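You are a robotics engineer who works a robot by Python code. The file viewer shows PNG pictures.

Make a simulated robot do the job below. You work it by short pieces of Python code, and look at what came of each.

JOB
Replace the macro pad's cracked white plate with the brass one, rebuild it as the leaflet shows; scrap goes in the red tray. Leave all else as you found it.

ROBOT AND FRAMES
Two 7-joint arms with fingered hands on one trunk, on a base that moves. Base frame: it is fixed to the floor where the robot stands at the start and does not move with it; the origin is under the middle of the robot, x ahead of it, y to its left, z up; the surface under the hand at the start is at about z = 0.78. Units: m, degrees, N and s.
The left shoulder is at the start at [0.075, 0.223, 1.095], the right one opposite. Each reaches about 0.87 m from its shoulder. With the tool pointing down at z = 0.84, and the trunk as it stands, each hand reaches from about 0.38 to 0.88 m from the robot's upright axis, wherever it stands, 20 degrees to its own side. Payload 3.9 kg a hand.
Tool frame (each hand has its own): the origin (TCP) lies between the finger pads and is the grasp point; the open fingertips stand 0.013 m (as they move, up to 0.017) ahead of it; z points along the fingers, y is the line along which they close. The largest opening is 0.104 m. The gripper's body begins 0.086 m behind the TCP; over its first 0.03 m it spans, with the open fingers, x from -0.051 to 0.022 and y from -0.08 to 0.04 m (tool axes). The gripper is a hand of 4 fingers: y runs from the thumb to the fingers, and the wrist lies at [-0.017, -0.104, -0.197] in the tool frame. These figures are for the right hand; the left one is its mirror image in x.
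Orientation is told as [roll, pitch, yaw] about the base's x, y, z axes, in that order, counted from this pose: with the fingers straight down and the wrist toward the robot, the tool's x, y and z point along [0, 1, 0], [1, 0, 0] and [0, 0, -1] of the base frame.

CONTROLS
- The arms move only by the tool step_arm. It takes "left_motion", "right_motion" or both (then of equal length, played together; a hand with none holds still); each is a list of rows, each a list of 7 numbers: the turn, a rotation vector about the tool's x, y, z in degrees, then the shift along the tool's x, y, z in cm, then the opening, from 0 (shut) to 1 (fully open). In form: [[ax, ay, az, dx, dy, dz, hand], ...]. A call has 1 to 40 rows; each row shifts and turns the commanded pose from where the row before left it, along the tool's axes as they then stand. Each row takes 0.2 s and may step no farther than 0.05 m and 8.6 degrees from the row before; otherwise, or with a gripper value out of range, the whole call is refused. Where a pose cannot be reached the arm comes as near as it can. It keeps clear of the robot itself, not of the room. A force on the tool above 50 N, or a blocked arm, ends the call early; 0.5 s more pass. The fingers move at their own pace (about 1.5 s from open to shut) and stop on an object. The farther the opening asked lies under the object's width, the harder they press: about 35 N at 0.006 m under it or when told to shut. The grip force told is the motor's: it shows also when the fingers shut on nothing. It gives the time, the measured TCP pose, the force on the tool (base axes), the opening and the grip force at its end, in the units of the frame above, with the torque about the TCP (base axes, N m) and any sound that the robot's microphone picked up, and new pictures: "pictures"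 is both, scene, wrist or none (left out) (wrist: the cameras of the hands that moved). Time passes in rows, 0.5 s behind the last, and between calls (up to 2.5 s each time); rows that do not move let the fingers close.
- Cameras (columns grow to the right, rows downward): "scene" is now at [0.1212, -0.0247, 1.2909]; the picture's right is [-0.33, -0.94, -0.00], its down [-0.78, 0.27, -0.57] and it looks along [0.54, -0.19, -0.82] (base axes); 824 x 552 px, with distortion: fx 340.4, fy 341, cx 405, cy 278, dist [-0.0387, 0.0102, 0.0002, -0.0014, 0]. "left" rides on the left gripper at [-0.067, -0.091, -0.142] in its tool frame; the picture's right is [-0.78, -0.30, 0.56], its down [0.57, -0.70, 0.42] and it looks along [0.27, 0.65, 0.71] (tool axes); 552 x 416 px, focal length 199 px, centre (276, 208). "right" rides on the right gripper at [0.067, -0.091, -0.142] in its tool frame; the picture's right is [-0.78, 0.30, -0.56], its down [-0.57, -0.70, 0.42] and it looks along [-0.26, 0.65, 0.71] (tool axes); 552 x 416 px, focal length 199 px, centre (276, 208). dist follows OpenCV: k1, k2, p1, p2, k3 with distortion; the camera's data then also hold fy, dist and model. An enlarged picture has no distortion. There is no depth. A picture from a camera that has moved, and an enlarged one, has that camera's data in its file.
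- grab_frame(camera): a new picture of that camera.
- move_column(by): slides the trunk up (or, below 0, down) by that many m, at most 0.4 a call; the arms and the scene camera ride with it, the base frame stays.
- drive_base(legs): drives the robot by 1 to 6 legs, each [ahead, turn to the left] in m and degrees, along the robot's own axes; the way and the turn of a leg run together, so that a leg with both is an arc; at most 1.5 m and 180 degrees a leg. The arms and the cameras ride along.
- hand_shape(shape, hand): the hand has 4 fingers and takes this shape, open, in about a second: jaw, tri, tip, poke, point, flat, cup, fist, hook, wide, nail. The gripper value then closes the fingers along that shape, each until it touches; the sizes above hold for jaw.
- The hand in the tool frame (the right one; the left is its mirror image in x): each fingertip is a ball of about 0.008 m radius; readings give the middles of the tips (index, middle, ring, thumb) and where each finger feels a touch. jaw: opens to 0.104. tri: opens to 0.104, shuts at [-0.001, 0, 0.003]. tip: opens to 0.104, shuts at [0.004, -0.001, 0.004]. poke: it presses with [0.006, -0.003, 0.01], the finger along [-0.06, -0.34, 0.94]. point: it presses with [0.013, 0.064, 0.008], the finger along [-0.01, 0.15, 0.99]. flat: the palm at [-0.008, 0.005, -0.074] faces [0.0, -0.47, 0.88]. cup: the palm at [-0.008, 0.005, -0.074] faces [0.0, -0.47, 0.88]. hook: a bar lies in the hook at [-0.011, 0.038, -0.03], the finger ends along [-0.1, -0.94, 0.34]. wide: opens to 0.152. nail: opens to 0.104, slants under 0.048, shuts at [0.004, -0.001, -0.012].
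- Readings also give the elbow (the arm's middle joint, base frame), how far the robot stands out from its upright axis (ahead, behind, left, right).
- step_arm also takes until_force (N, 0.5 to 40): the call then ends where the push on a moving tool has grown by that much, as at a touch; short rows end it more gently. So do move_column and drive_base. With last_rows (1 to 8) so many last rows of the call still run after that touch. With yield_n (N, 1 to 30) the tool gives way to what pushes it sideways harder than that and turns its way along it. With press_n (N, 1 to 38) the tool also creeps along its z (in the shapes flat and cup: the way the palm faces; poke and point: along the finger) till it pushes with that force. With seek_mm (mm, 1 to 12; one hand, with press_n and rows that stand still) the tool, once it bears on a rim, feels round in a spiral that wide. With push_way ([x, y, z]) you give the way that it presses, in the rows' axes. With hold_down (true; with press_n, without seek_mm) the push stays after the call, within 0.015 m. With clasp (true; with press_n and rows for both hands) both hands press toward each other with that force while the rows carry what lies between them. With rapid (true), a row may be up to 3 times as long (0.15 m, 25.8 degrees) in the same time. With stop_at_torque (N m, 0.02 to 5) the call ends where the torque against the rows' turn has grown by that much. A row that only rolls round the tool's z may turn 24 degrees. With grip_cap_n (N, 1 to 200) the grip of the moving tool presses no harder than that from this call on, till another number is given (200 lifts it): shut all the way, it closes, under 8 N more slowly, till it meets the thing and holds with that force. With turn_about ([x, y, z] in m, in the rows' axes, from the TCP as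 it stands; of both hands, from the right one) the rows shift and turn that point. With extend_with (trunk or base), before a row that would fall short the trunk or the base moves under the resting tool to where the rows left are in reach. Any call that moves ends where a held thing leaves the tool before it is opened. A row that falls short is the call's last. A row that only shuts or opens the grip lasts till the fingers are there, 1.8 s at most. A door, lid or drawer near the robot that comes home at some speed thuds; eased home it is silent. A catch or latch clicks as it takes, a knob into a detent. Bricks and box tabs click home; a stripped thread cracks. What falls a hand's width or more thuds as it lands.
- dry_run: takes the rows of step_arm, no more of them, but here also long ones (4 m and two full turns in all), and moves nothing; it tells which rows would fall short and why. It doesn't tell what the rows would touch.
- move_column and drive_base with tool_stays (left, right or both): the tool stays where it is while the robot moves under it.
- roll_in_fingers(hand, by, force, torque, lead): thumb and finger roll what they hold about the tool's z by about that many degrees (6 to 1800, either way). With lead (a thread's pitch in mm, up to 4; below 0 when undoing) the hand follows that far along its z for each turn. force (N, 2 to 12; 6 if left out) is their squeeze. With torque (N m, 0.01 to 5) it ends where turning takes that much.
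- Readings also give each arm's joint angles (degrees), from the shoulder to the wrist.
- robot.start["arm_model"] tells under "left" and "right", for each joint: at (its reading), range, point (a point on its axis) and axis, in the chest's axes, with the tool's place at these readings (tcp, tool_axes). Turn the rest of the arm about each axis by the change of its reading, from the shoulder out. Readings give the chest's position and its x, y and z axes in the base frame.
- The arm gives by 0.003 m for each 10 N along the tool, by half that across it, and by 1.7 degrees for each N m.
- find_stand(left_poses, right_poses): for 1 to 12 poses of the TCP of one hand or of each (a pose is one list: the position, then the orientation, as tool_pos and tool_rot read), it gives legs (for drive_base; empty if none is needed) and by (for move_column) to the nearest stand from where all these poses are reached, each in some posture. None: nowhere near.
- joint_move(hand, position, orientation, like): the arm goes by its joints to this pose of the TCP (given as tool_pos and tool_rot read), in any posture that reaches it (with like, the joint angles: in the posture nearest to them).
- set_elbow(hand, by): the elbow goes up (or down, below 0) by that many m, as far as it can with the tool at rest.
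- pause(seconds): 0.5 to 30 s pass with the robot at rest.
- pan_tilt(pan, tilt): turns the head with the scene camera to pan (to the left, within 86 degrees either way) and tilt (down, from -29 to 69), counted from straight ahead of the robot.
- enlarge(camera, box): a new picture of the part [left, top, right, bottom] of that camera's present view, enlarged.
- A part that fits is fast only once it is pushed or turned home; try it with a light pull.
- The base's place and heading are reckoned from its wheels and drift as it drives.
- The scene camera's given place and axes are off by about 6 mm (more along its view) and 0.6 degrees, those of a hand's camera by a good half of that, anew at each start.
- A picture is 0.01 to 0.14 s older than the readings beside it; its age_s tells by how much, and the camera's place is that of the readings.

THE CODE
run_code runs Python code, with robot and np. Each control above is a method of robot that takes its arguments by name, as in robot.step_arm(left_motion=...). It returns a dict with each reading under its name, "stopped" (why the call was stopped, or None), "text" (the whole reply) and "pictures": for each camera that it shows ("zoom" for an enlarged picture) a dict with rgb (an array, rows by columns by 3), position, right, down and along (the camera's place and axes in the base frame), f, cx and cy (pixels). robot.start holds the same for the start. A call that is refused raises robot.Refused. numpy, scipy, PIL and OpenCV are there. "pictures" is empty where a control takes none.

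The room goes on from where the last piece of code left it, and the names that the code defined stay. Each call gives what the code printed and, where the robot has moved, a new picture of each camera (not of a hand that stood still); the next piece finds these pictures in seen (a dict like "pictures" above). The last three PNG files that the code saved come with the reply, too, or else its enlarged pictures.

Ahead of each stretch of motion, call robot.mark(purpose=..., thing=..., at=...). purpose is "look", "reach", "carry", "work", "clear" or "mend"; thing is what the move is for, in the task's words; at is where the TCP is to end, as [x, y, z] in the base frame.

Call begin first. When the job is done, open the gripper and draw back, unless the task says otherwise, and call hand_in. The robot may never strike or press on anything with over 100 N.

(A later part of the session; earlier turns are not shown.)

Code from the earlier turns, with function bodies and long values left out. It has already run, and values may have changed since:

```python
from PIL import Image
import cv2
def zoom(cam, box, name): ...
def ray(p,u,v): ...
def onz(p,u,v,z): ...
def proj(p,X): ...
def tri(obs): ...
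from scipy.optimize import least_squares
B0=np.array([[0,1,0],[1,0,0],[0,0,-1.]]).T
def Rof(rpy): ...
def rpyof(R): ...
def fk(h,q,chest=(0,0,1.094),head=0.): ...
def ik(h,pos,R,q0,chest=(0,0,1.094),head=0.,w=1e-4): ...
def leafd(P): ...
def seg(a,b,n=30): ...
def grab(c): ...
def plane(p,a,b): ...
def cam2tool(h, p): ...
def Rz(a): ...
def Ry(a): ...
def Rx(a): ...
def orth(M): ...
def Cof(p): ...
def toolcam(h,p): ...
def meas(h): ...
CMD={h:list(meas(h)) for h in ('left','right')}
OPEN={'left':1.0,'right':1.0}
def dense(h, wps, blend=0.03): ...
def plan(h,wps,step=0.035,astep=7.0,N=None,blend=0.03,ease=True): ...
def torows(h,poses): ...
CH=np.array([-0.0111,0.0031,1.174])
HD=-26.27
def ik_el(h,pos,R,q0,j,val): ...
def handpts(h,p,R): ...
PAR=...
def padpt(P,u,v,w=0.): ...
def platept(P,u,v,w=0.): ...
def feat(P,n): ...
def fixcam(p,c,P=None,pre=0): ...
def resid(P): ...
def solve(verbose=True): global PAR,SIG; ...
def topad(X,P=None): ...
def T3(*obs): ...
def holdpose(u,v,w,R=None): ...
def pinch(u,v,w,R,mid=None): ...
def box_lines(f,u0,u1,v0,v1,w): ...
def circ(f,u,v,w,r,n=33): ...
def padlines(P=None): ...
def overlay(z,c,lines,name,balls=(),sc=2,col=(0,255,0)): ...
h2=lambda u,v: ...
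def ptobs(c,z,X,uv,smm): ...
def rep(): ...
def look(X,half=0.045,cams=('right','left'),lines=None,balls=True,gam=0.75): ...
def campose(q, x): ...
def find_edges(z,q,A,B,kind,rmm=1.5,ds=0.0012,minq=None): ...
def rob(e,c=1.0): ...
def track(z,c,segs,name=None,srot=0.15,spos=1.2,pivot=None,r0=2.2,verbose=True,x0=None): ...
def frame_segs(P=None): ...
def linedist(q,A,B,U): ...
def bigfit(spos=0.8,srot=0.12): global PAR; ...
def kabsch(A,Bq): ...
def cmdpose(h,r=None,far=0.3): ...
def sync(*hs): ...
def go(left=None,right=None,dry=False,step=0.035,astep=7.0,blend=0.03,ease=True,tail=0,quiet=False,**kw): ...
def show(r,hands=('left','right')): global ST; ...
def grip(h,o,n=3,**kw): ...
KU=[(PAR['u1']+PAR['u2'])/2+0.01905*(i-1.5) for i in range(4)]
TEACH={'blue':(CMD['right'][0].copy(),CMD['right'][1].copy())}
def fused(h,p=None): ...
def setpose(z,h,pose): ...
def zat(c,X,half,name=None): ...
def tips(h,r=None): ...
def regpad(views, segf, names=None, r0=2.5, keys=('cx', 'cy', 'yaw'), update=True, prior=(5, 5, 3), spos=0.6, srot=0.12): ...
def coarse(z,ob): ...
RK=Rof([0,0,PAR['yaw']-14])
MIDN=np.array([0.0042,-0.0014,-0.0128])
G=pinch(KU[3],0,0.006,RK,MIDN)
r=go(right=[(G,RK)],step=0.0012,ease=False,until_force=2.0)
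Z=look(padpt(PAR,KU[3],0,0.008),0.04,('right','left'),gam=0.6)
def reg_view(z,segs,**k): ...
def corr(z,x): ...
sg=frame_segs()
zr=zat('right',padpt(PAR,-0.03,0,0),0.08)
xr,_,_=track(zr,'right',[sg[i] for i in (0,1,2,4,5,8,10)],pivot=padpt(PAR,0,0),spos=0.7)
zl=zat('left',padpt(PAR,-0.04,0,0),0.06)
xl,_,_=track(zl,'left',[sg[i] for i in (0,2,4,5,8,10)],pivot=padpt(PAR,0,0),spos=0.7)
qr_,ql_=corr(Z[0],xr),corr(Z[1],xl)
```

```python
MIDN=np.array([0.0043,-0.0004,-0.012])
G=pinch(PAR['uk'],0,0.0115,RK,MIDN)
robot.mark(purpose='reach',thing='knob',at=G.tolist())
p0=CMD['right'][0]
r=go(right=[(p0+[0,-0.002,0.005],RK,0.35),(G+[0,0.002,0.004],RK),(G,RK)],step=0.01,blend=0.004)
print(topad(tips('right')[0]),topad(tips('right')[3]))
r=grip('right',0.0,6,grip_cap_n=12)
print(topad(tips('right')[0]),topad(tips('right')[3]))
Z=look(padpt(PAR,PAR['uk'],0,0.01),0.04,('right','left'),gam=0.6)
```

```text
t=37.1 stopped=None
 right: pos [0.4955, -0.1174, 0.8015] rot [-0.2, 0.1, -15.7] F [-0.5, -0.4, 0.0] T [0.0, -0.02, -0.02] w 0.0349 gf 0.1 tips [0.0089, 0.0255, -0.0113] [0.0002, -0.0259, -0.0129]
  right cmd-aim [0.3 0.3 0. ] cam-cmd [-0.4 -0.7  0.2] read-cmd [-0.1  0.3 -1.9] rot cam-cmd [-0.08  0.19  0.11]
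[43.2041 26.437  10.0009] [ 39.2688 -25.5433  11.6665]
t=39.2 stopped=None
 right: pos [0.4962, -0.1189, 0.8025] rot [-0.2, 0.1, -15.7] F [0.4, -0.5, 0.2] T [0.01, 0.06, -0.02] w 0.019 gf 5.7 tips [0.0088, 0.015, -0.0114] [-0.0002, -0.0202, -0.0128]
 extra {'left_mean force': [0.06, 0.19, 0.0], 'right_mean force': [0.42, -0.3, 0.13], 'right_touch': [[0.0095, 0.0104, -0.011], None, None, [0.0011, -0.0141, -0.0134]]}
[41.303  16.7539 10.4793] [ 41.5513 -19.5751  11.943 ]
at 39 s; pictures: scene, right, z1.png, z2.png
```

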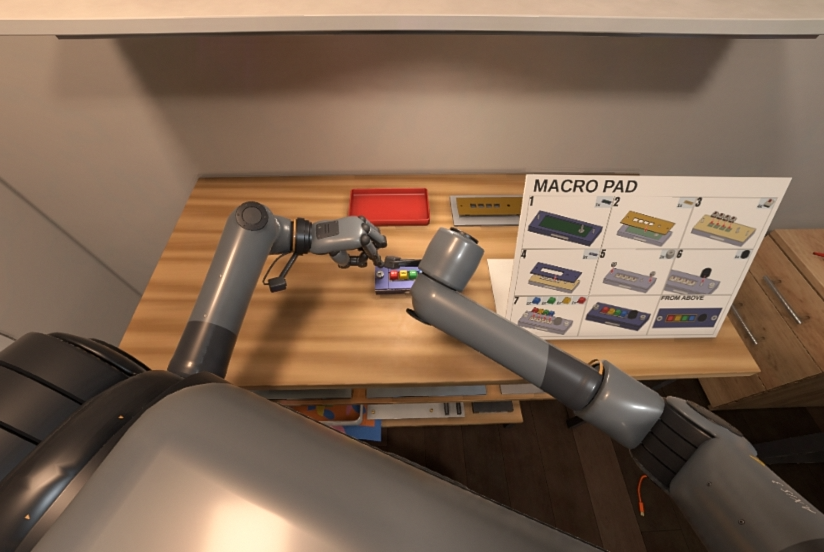

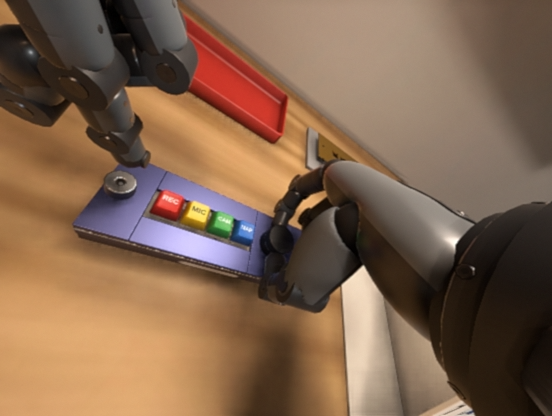

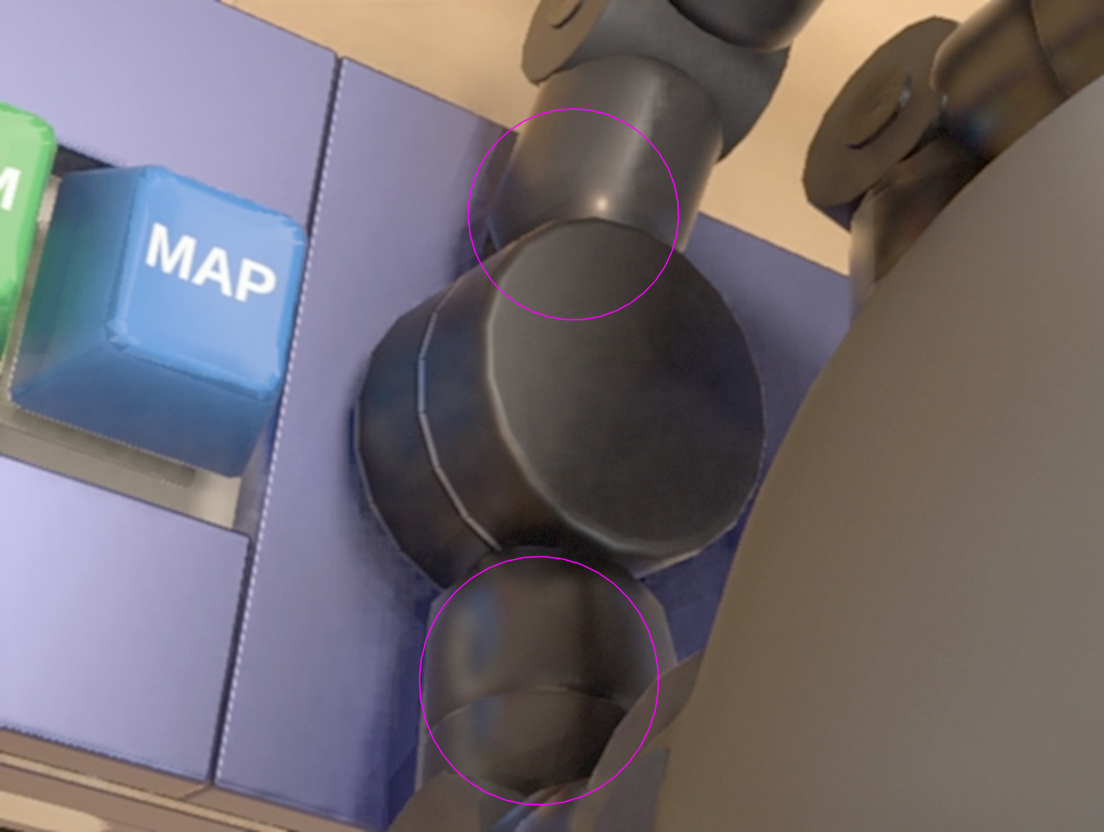

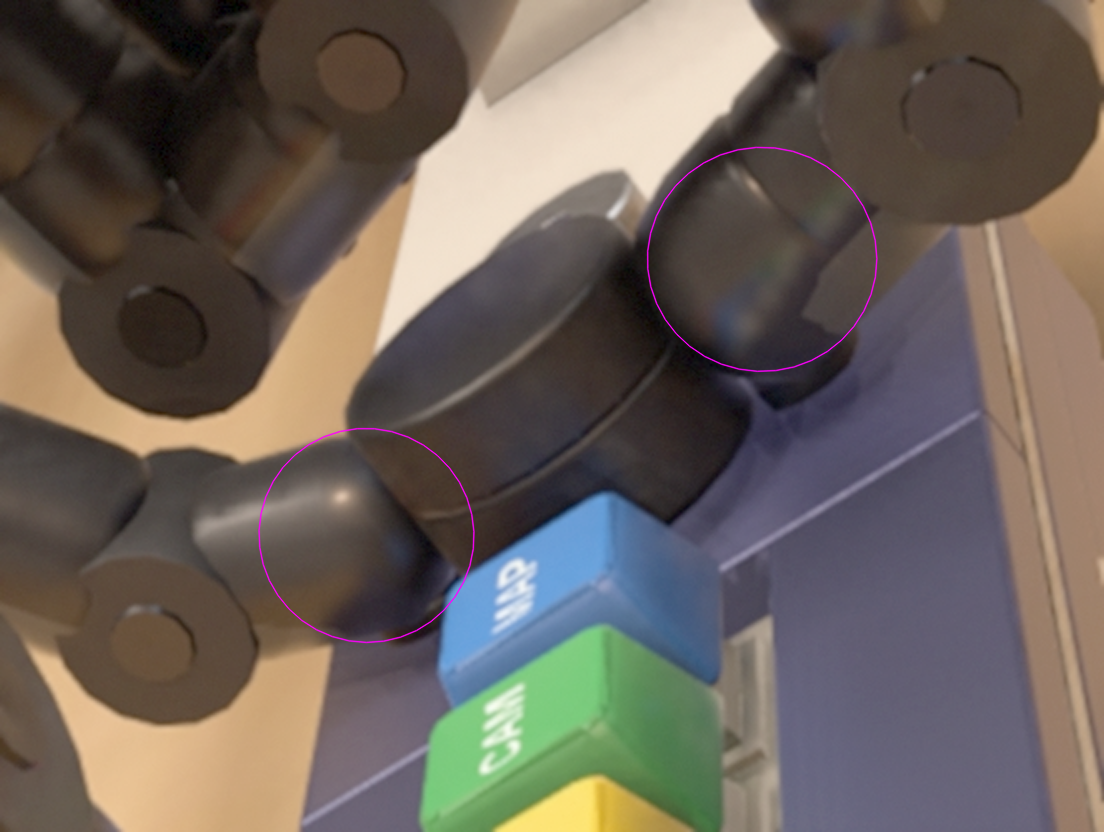

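```python
TEACH['knob']=dict(cmd=[CMD['right'][0].copy(),CMD['right'][1].copy()],pad=dict(PAR),ref=Z,fused=fused('right'))
robot.mark(purpose='work',thing='knob',at=(CMD['right'][0]+[0,0,0.006]).tolist())
r=go(right=[(CMD['right'][0]+[0,0,0.006],None)],step=0.003,tail=3)
print(topad(tips('right')[0]),topad(tips('right')[3]))
Z=look(padpt(PAR,PAR['uk'],0,0.01),0.06,('right','left'),padlines(),gam=0.6)
```

```text
t=40.7 stopped=None
 right: pos [0.4954, -0.1172, 0.8075] rot [-0.3, 0.1, -15.7] F [0.7, 1.2, -3.6] T [-0.02, -0.03, -0.08] w 0.0183 gf 11.9 tips [0.0088, 0.015, -0.0114] [-0.0002, -0.0202, -0.0128]
 extra {'left_mean force': [0.15, 0.18, -0.08], 'right_mean force': [0.4, 1.17, -4.08], 'right_touch': [[0.0087, 0.0102, -0.0093], None, None, [0.0023, -0.0141, -0.0121]]}
  right cmd-aim [ 0.2  0.2 -0.2] cam-cmd [-1.8 -0.2 -2.2] read-cmd [-0.4  0.3 -1.7] rot cam-cmd [-0.27  0.29  0.17]
[40.4211 15.734  14.784 ] [ 40.7063 -20.5922  16.3088]
at 41 s; pictures: scene, right, z1.png, z2.png
```

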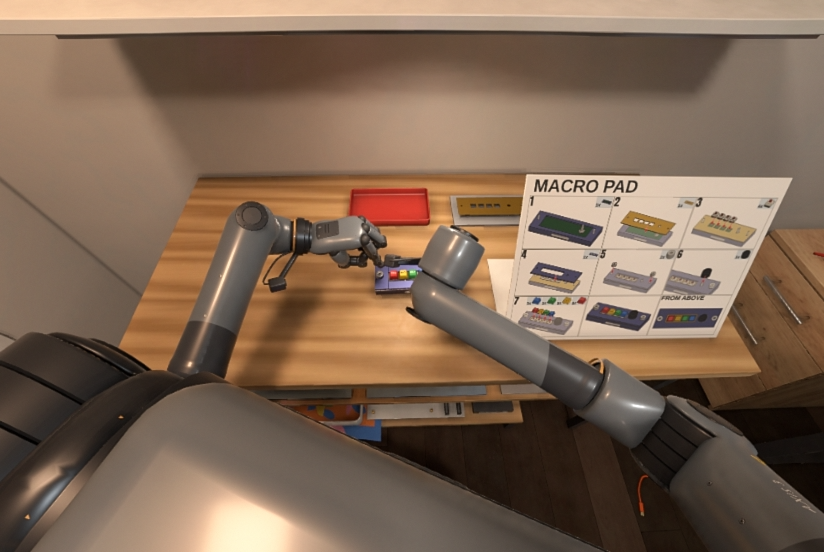

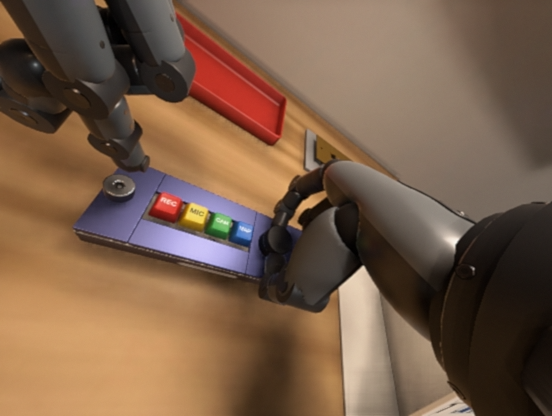

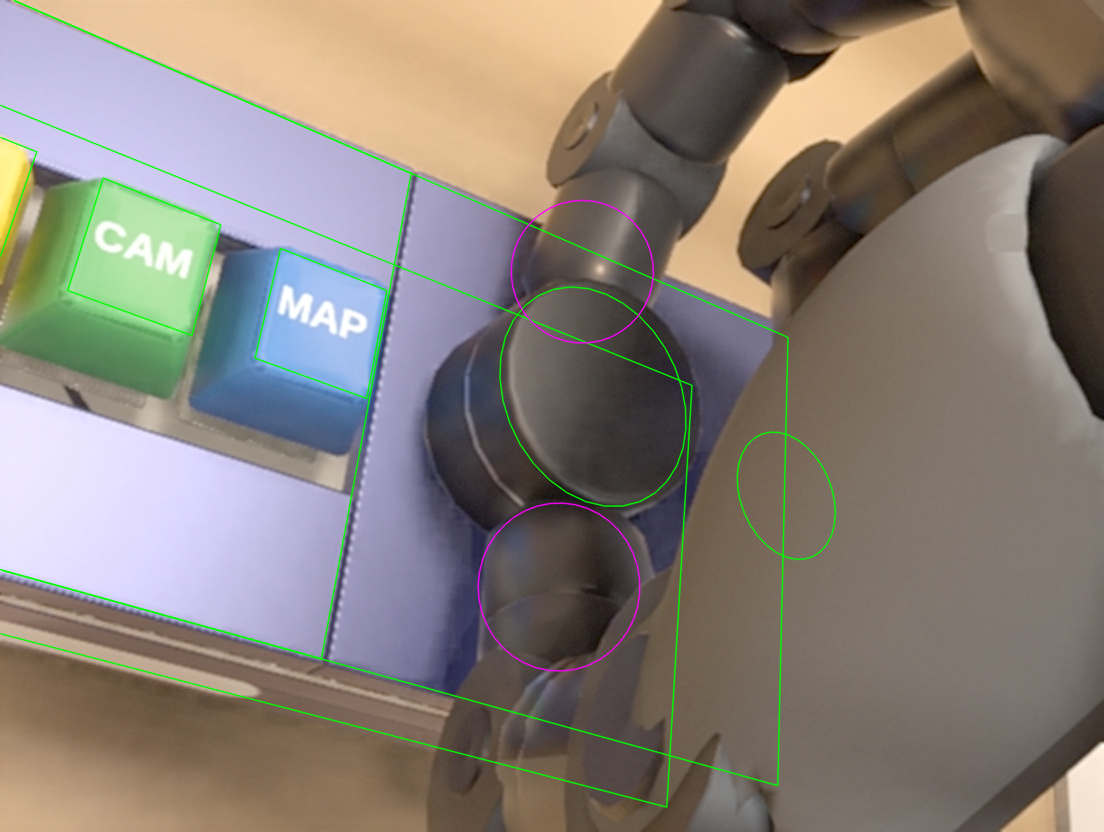

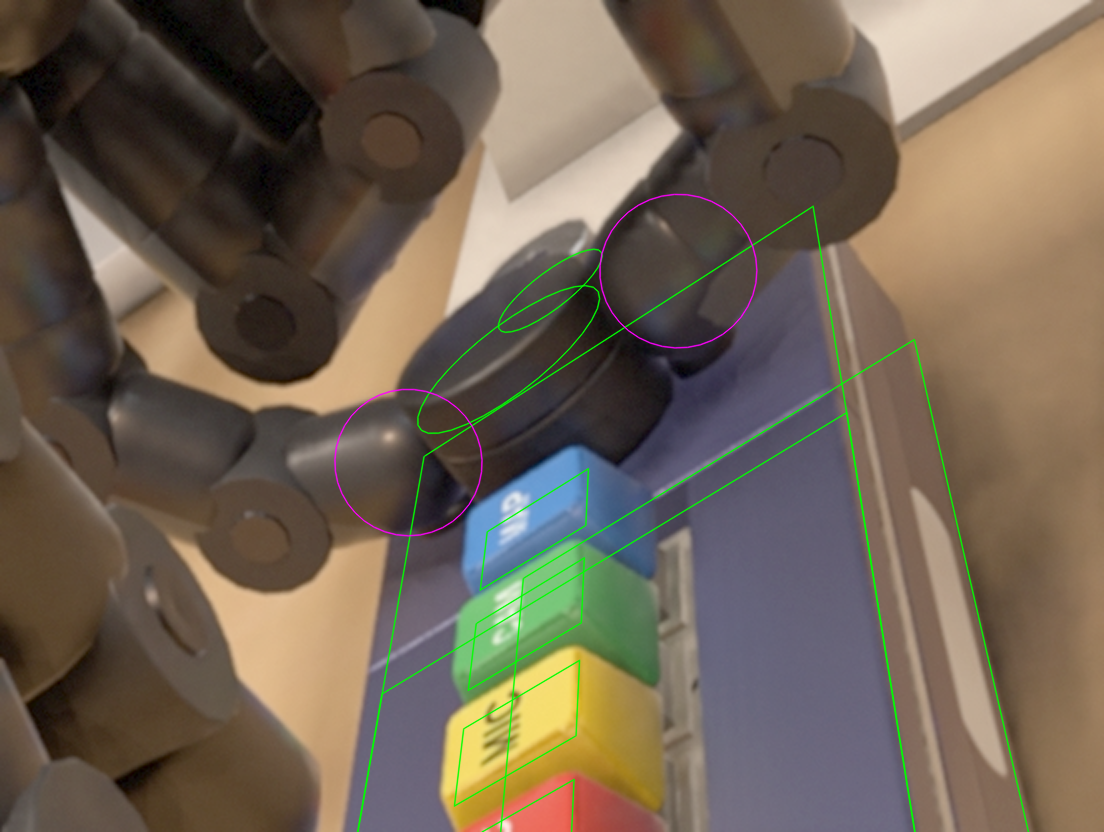

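```python
RH=Rz(-88)@Ry(-24)@B0
BALL_L=np.array([-0.0068,-0.001,0.003])
def holdpose(u,v,w,R=None):
    R=RH if R is None else R
    return padpt(PAR,u,v,w+0.0065)-R@BALL_L
hp=holdpose(-0.010,0.018,0)
sync()
wl=[(CMD['left'][0]+[0.008,-0.025,0.002],None),(hp+[0,0,0.028],RH),(hp+[0,0,0.005],RH)]
wr=[(TEACH['knob']['cmd'][0]+[0,0,0.0005],None),(None,),(None,)]
r=go(left=wl,right=wr,dry=True,step=0.015,blend=0.012)
if 'every row' in r['text']:
    robot.mark(purpose='reach',thing='macro pad, to hold it down',at=hp.tolist())
    r=go(left=wl,right=wr,step=0.015,blend=0.012)
    print(topad(tips('left')[0]))
    sg=frame_segs();zr=zat('right',padpt(PAR,-0.01,0,0),0.08);zl=zat('left',padpt(PAR,-0.01,0,0),0.06)
    t=tips('left');overlay(zr,'right',padlines(),'z1.png',[t[0]]);overlay(zl,'left',padlines(),'z2.png',[t[0]])
```

```text
8 every row is in reach
t=42.6 stopped=None
 left: pos [0.5224, -0.065, 0.8192] rot [-0.1, -23.9, -87.8] F [-0.2, -0.4, -0.1] T [0.03, 0.0, 0.02] w 0.0002 gf 0.1 tips [-0.007, -0.0007, 0.0033] [-0.0055, -0.0047, -0.0393]
 right: pos [0.4955, -0.1191, 0.8038] rot [-0.2, 0.0, -15.8] F [-0.4, -1.9, -0.8] T [0.01, -0.01, -0.07] w 0.0182 gf 11.9 tips [0.0088, 0.015, -0.0114] [-0.0002, -0.0202, -0.0128]
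 extra {'right_touch': [[0.0085, 0.0098, -0.0088], None, None, [0.0017, -0.0137, -0.0129]]}
  left cmd-aim [-0.1  0.   0.1] cam-cmd [ 1.3 -1.3 -1. ] read-cmd [-0.  -3.   0.6] rot cam-cmd [0.01 0.1  0.11]
  right cmd-aim [0.3 0.2 0.1] cam-cmd [-0.9 -0.5 -0.5] read-cmd [-0.4 -1.7 -0.2] rot cam-cmd [-0.22  0.08  0.1 ]
[-7.1175 18.2032 11.5223]
at 43 s; pictures: scene, right, left, z1.png, z2.png
```

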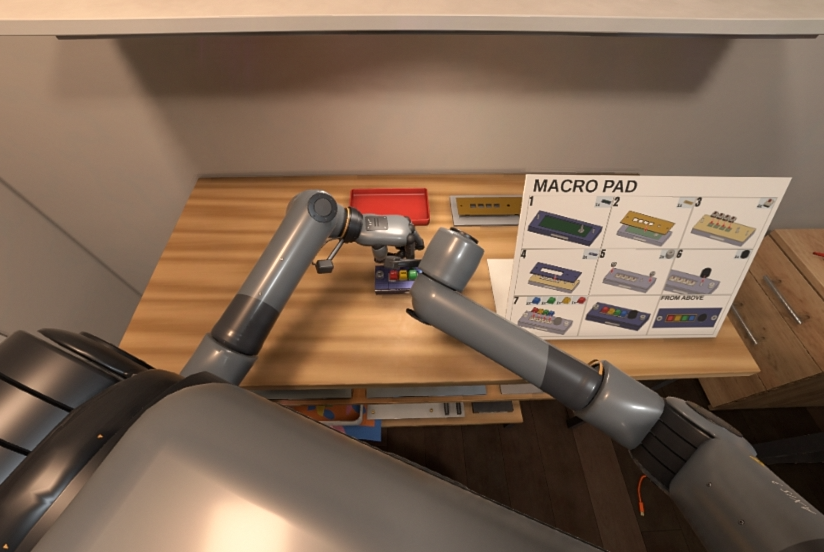

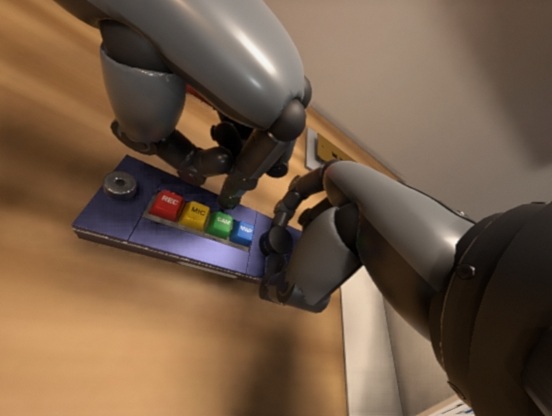

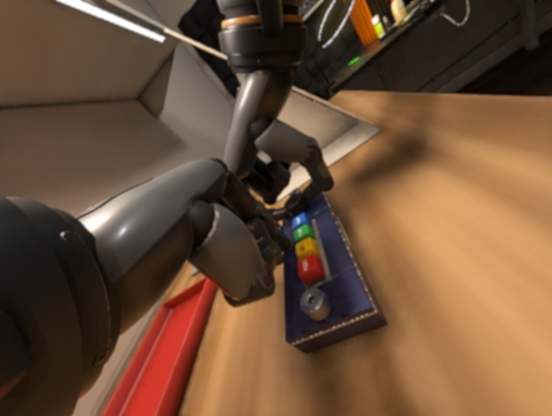

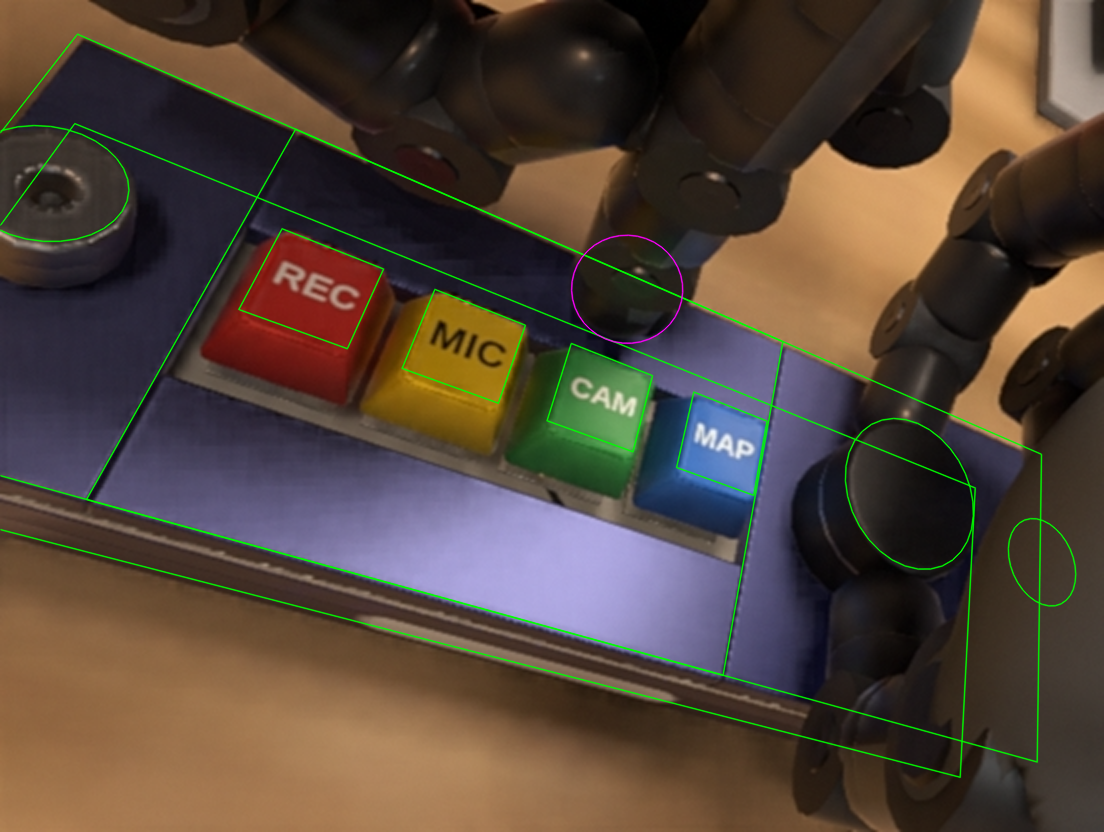

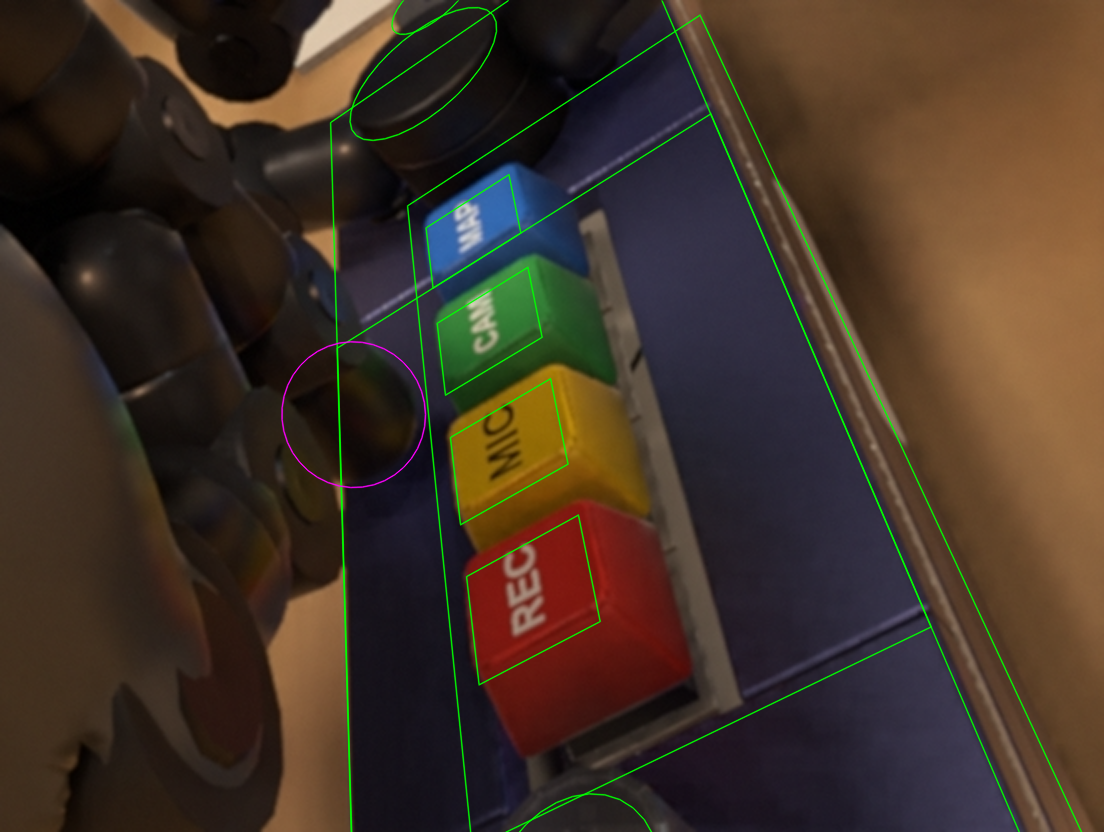

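```python
def press(h,n,rows=6,hold=True,way=(0,0,-1),**kw):
    w=(CMD[h][1].T@np.array(way,float)).tolist()
    if hold: kw['hold_down']=True
    r=robot.step_arm(**{h+'_motion':[[0,0,0,0,0,0,float(OPEN[h])]]*rows},press_n=n,push_way=w,**kw);show(r,(h,));sync(h);return r
robot.mark(purpose='work',thing='hold the macro pad down',at=hp.tolist())
r=press('left',14,7)
print(topad(tips('left')[0]),CMD['left'][0])
if r['left_wrist_force'][2]>9:
    robot.mark(purpose='work',thing='knob',at=(CMD['right'][0]+[0,0,0.009]).tolist())
    r=go(right=[(CMD['right'][0]+[0,0,0.009],None)],step=0.003,tail=2,grip_cap_n=16)
    show(r,('left',));print(topad(tips('left')[0]))
Z=look(padpt(PAR,0.025,0,0.01),0.06,('right','left'),padlines(),gam=0.6)
```

```text
t=44.5 stopped=None
 left: pos [0.5223, -0.0608, 0.8136] rot [-0.1, -24.8, -87.8] F [0.8, 2.0, 13.5] T [-0.13, 0.17, -0.03] w 0.0002 gf 0.1 tips [-0.007, -0.0007, 0.0033] [-0.0051, -0.0038, -0.0398]
 extra {'left_mean force': [-0.02, 2.51, 11.35], 'left_still pressing with': 14, 'left_touch': [[-0.0117, 0.0013, 0.011], None, None, None], 'right_mean force': [1.35, 0.97, 5.1], 'right_touch': [[0.0075, 0.0082, -0.0102], None, None, [-0.0001, -0.0132, -0.0123]]}
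[-10.4621  17.9764   6.1824] [ 0.5225 -0.062   0.8062]
t=46.1 stopped=stopped in row 6 (right hand): the held thing left the tool; the commanded pose is now the measured one
 right: pos [0.4964, -0.1141, 0.8134] rot [0.1, -0.3, -16.0] F [-0.7, -1.6, 0.6] T [0.01, 0.03, 0.05] w 0.0 gf 15.5 tips [0.0068, -0.0045, -0.0156] [-0.0066, -0.0004, -0.0167]
 extra {'left_still pressing with': 14, 'left_touch': [[-0.011, 0.0051, 0.0112], None, None, None], 'heard': 'pop', 'stopped in row 6 (right hand)': 'the held thing left the tool; the commanded pose is now the measured one'}
  right cmd-aim [ 0.8  2.2 -3.2] cam-cmd [-2.2 -0.4  2.7] read-cmd [-0.3  1.1  3.6] rot cam-cmd [-0.2   0.13 -0.27]
t=46.1 stopped=stopped in row 6 (right hand): the held thing left the tool; the commanded pose is now the measured one
 left: pos [0.5224, -0.0612, 0.8131] rot [0.0, -24.7, -87.9] F [-0.5, 2.0, 16.1] T [-0.13, 0.15, -0.06] w 0.0002 gf 0.0 tips [-0.0067, 0.001, 0.0035] [-0.0062, -0.0033, -0.0397]
 extra {'left_still pressing with': 14, 'left_touch': [[-0.011, 0.0051, 0.0112], None, None, None], 'heard': 'pop', 'stopped in row 6 (right hand)': 'the held thing left the tool; the commanded pose is now the measured one'}
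[-8.344  18.468   6.4963]
at 47 s; pictures: scene, right, left, z1.png, z2.png
```

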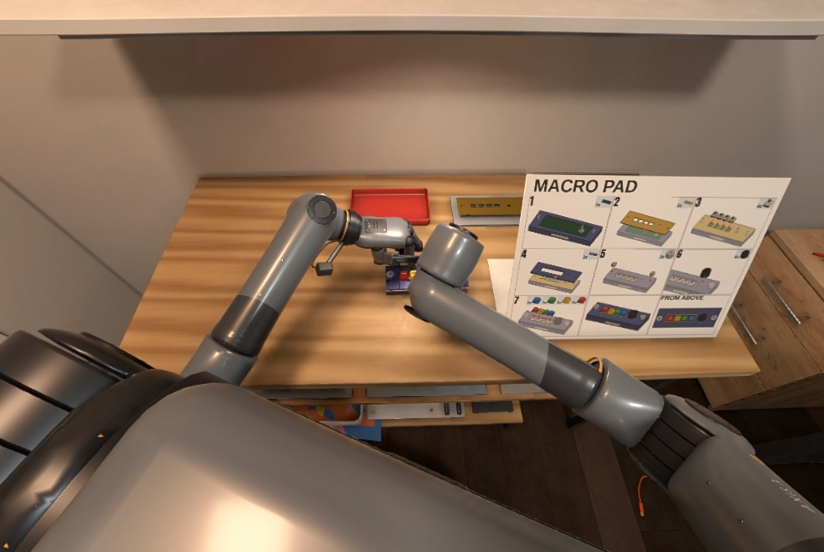

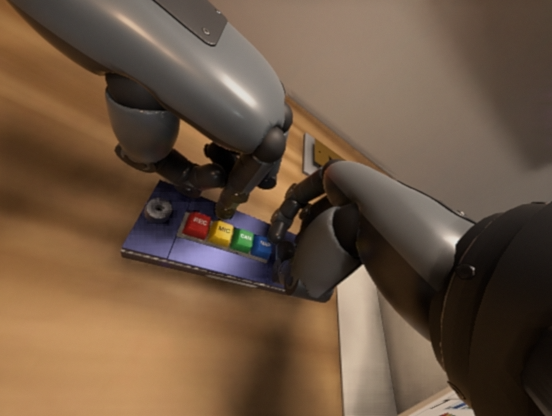

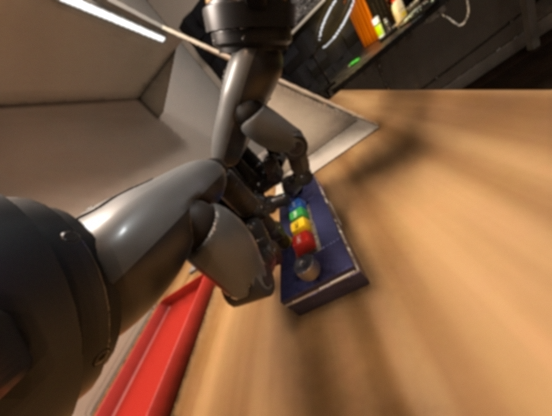

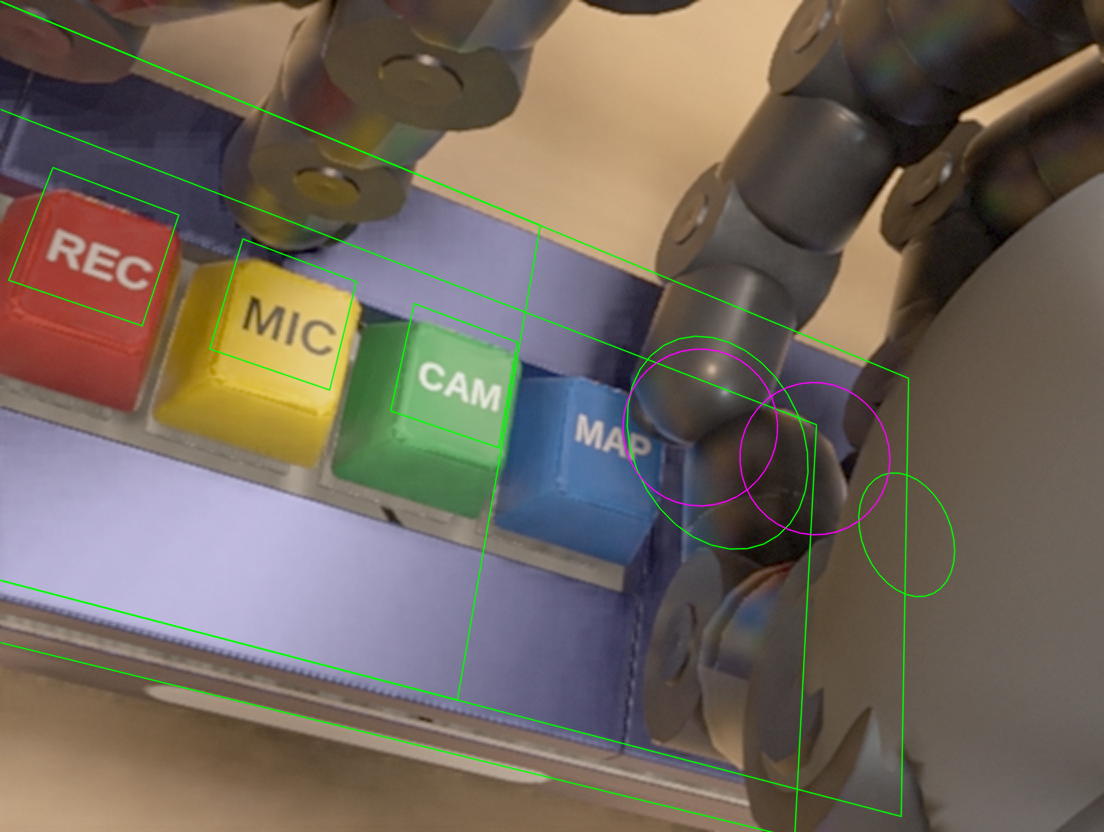

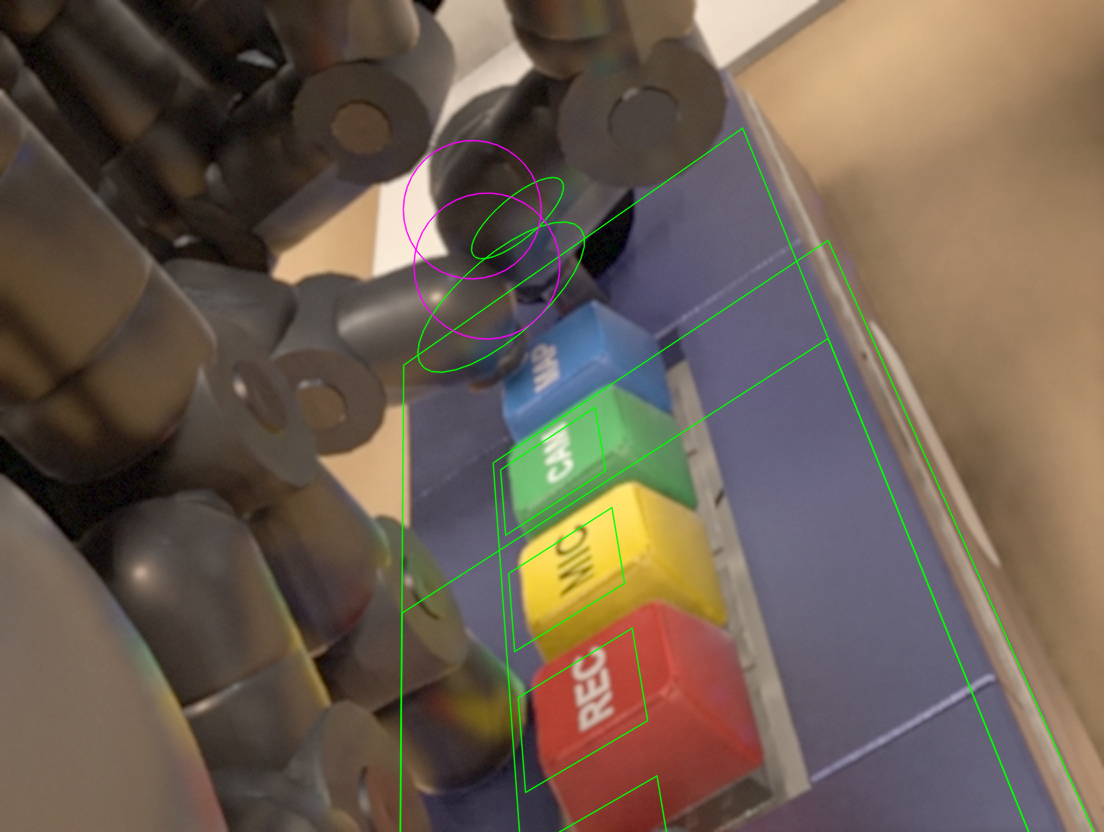

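```python
robot.mark(purpose='mend',thing='knob',at=(CMD['right'][0]+[0,-0.015,0.025]).tolist())
p0=CMD['right'][0]
r=go(right=[(p0+[0,0,0.014],RK,0.1),(p0+[0,-0.018,0.028],RK,0.45)],step=0.012,blend=0.008)
zr=zat('right',padpt(PAR,0.02,0,0),0.09,'z1.png');zl=zat('left',padpt(PAR,0.03,0,0.005),0.06,'z2.png');zs=zat('scene',padpt(PAR,-0.03,0,0),0.07,'z3.png')
```

```text
t=49.8 stopped=None
 right: pos [0.4973, -0.134, 0.84] rot [0.0, 0.1, -15.8] F [0.7, 0.0, -0.4] T [-0.03, 0.02, 0.02] w 0.0459 gf 0.0 tips [0.0106, 0.0298, -0.0114] [-0.0005, -0.0321, -0.0138]
 extra {'left_still pressing with': 14}
  right cmd-aim [ 0.3 -0.2  2.8] cam-cmd [-0.5 -0.5 -0.9] read-cmd [ 0.3 -0.6 -0.7] rot cam-cmd [ 0.07  0.02 -0.07]
at 50 s; pictures: scene, right, z1.png, z2.png, z3.png
```

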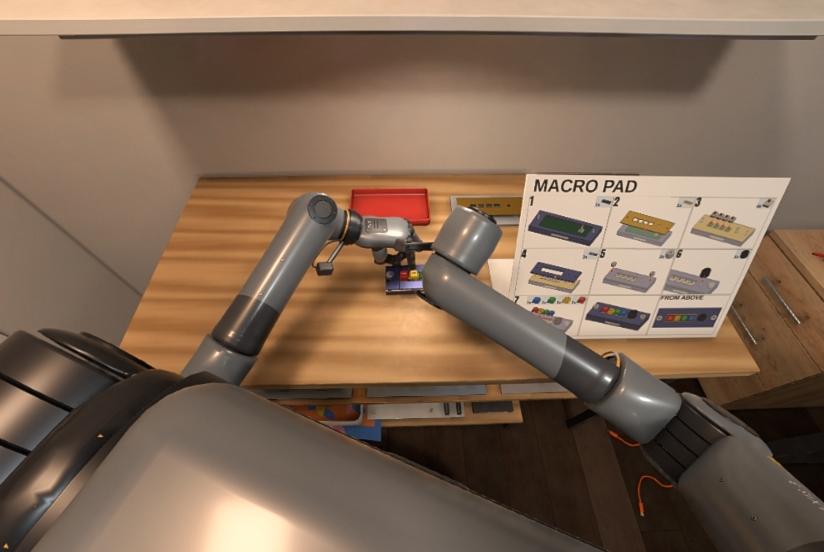

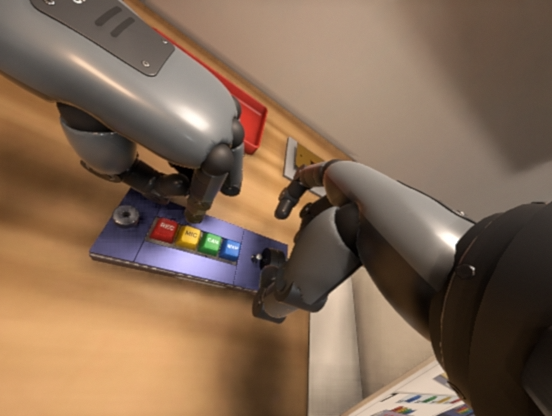

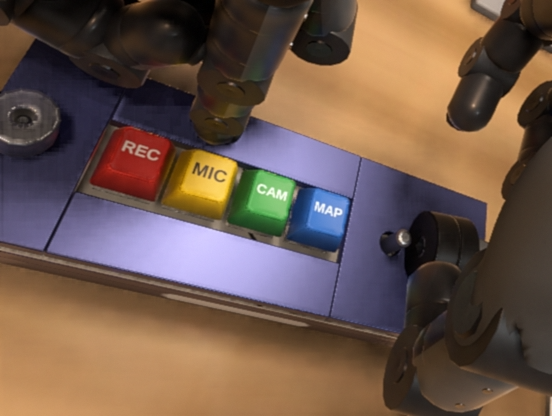

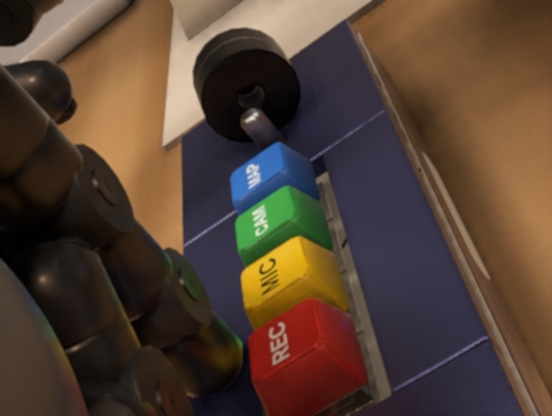

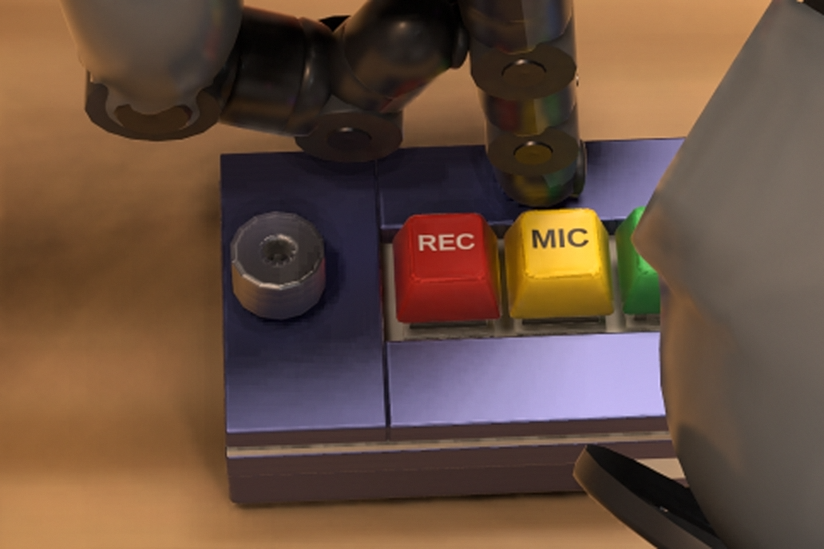

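```python
coarse(zr,dict(BLs=(124,91),FLs=(46,251),BRs=(360,157),FRs=(329,316)))
P,qs=regpad([(zr,(0,1,4,5,6,7,8,10)),(zl,(0,4,6,8,10)),(zs,(0,1,2,4,5,8,10))],frame_segs)
Xk=padpt(PAR,0.058,0,0.012)
k1=zat('right',Xk,0.035);k2=zat('left',Xk,0.035)
def bright(z,name,g=0.5,sc=2):
    Image.fromarray(cv2.resize(((z['rgb']/255.)**g*255).astype(np.uint8),None,fx=sc,fy=sc,interpolation=cv2.INTER_CUBIC)).save(name)
bright(k1,'z1.png');bright(k2,'z2.png')
def like(z,q):
    o=dict(z);o.update({k:q[k] for k in ('position','right','down','along')});return o
qk1=like(k1,qs[0]);qk2=like(k2,qs[1])
```

```text
[495.4791 -93.1881   0.0906]
  right [-0.37  0.25  0.52 -0.01 -0.    0.  ] 0(73):-0.07 1(85):-0.23 4(14):0.04 5(9):0.07 6(14):-0.03 7(14):-0.05 8(58):0.03 10(104):0.28
  left [-0.13  0.16 -1.66  0.03 -0.   -0.01] 0(55):-0.05 4(14):-0.00 6(14):0.02 8(62):-0.16 10(122):0.26
  scene [ 0.49 -0.41  0.25  0.02 -0.01  0.01] 0(46):0.01 1(63):-0.17 2(43):-0.06 4(13):-0.03 5(7):0.60 8(39):0.02 10(60):0.15
 fit {'cx': np.float64(495.81), 'cy': np.float64(-93.04), 'yaw': np.float64(-1.32)} change [ 0.33  0.15 -1.41]
at 50 s; pictures: z1.png, z2.png
```

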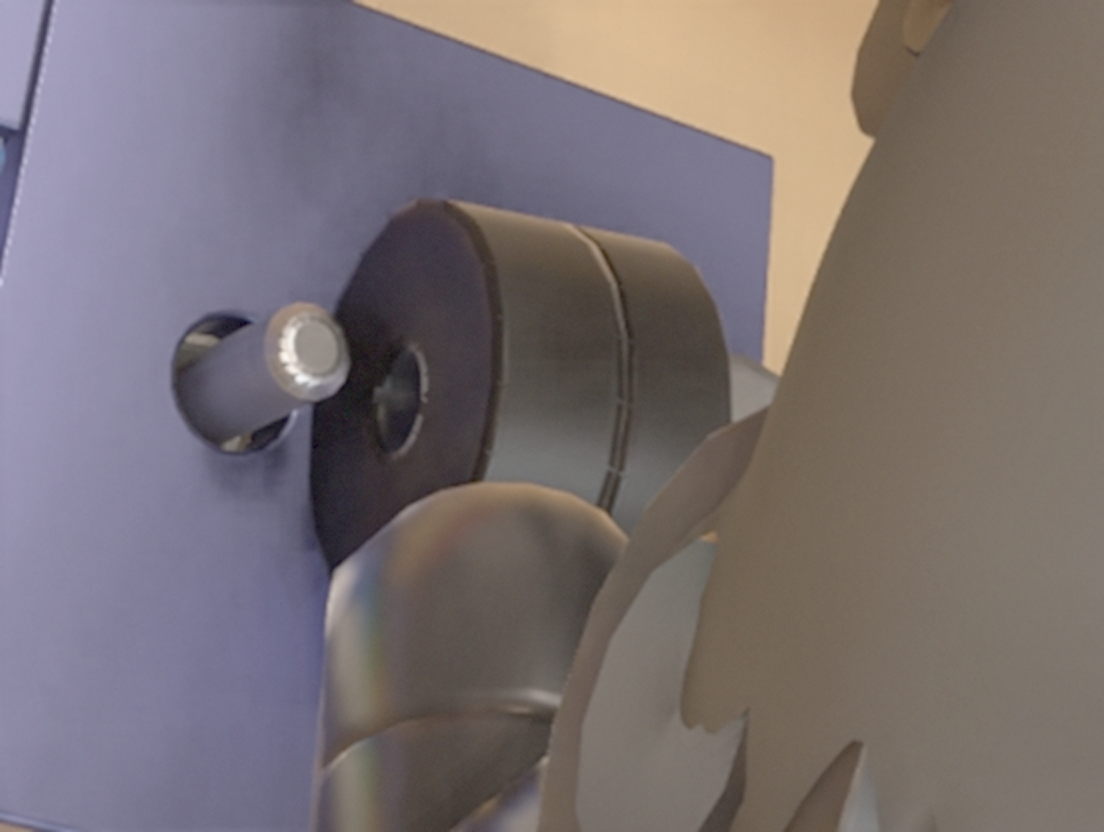

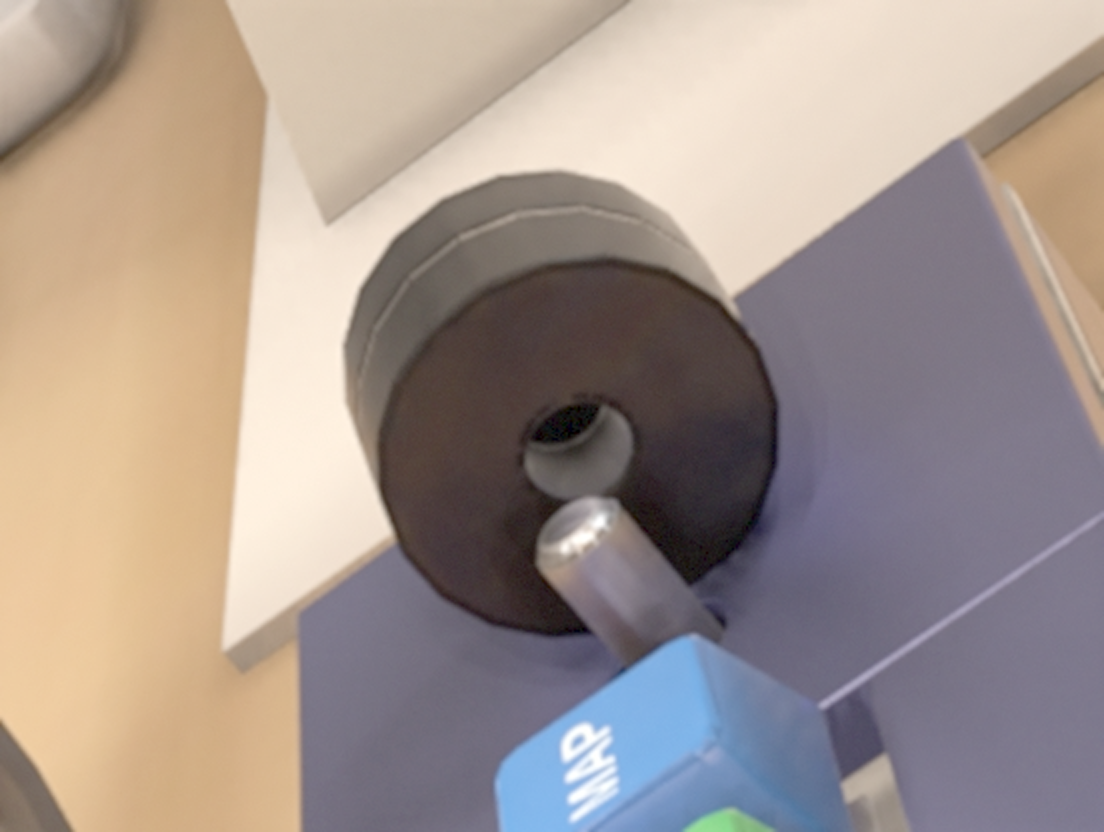

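```python
def T2(a,b,qa=None,qb=None):
    X,e=tri([(qa or qk1,a[0]/2,a[1]/2),(qb or qk2,b[0]/2,b[1]/2)]);return X,e
X,e=T2((400,401),(579,448));print('hole',topad(X),e);Xh=X
X,e=T2((313,347),(576,525));print('shaft top',topad(X),e)
print('frame hole',topad(onz(qk1,236/2,382/2,PAR['zt'])),topad(onz(qk1,174/2,378/2,PAR['zt'])))
rim2=np.array([(380,440),(400,378),(462,308),(530,270),(605,258),(675,272),(737,320),(776,400),(772,470),(745,535),(560,633),(490,622),(430,585),(392,525)])/2
rim1=np.array([(420,200),(445,201),(478,230),(498,280),(503,360),(492,450),(335,310),(372,245),(312,430),(312,500),(328,560)])/2
top2=np.array([(345,350),(385,250),(440,205),(510,176),(570,172),(635,192)])/2
top1=np.array([(668,245),(700,275),(722,325),(732,400)])/2
def cdist(q,C,n,r,U):
    e1=np.cross(n,[0,0,1.]) if abs(n[2])<0.9 else np.cross(n,[1.,0,0]);e1/=np.linalg.norm(e1);e2=np.cross(n,e1);a=np.linspace(0,2*np.pi,720)
    uv=proj(q,C+r*(np.outer(np.cos(a),e1)+np.outer(np.sin(a),e2)))
    return np.linalg.norm(uv[None]-U[:,None],axis=2).min(1)
def f(x):
    C=x[:3]/1000;n=Rz(x[3])@Rx(x[4])@np.array([0,-1.,0]);r=x[5]/1000;Hh=x[6]/1000
    return np.r_[cdist(qk1,C,n,r,rim1),cdist(qk2,C,n,r,rim2),cdist(qk1,C+n*Hh,n,r,top1),cdist(qk2,C+n*Hh,n,r,top2),(C-Xh)*1000*3]
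s=least_squares(f,[*(Xh*1000),0,0,12,17],diff_step=1e-3);x=s.x;print(x,np.sqrt(np.mean(s.fun**2)))
KC=x[:3]/1000;KN=Rz(x[3])@Rx(x[4])@np.array([0,-1.,0]);print(topad(KC),KN,topad(KC+KN*x[6]/2000))
```

```text
hole [47.2358 -2.3976 12.0286] [0.05, 0.05]
shaft top [41.5334 -0.3098 10.4613] [0.12, 0.12]
frame hole [41.7959  0.242   0.    ] [37.4395 -0.6884  0.    ]
[ 492.4105 -140.447   815.6203    5.2221   -2.4147   12.3215   16.2009] 0.9561943198485229
[47.471  -2.3083 11.7203] [ 0.0909 -0.995   0.0421] [55.5115 -1.386  12.0616]
at 50 s; pictures: none, as the robot has not moved
```

```python
KM=KC+KN*0.0085
ZT=PAR['zt']-PAR['hb'];print('table z',ZT)
Rg=Rx(8)@Rof([0,0,4-14])
MIDK=np.array([0.0043,-0.0015,-0.012])
Gk=KM-Rg@MIDK
print('leaf clearance',leafd(handpts('right',Gk,Rg)))
PK=np.array([0.425,-0.15,ZT])
for yaw,roll in ((0,-58),(20,-58),(40,-58),(20,-70)):
    Rp=Rz(yaw)@Rx(roll)@Rg
    Gp=PK+[0,0,0.016]-Rp@MIDK
    print(yaw,roll,'low point',(handpts('right',Gp,Rp)[2:,2].min()-ZT).round(3))
    r=go(right=[(Gk,Rg),(Gk+[0,0,0.04],None),(Gp+[0,0,0.04],Rp),(Gp,None)],dry=True)
    print(ik('right',Gp,Rp,np.array(ST['right_joint angles']),CH,HD,1e-3))
```

```text
table z 0.7828678148925216
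leaf clearance 0.02890917919533178
0 -58 low point 0.04
14 every row is in reach
(array([  48.5004,    8.7094,  -93.7459,   88.7586,   -8.5297, -109.3414,   61.6239]), np.float64(0.0026332562091121005))
20 -58 low point 0.04
14 every row is in reach
(array([ 48.87  ,  19.7254, -97.5132, 100.2114, -16.5325, -94.3413,  54.892 ]), np.float64(0.0024411961946881337))
40 -58 low point 0.04
15 every row is in reach
(array([ 48.6645,  31.1908, -98.8864, 107.6665, -24.6322, -74.0758,  48.9683]), np.float64(0.003478023293091746))
20 -70 low point 0.009
16 every row is in reach
(array([  51.3714,   14.8127, -103.6975,   93.5603,  -20.2613, -100.6873,   53.8328]), np.float64(0.002858451665569729))
at 50 s; pictures: scene
```

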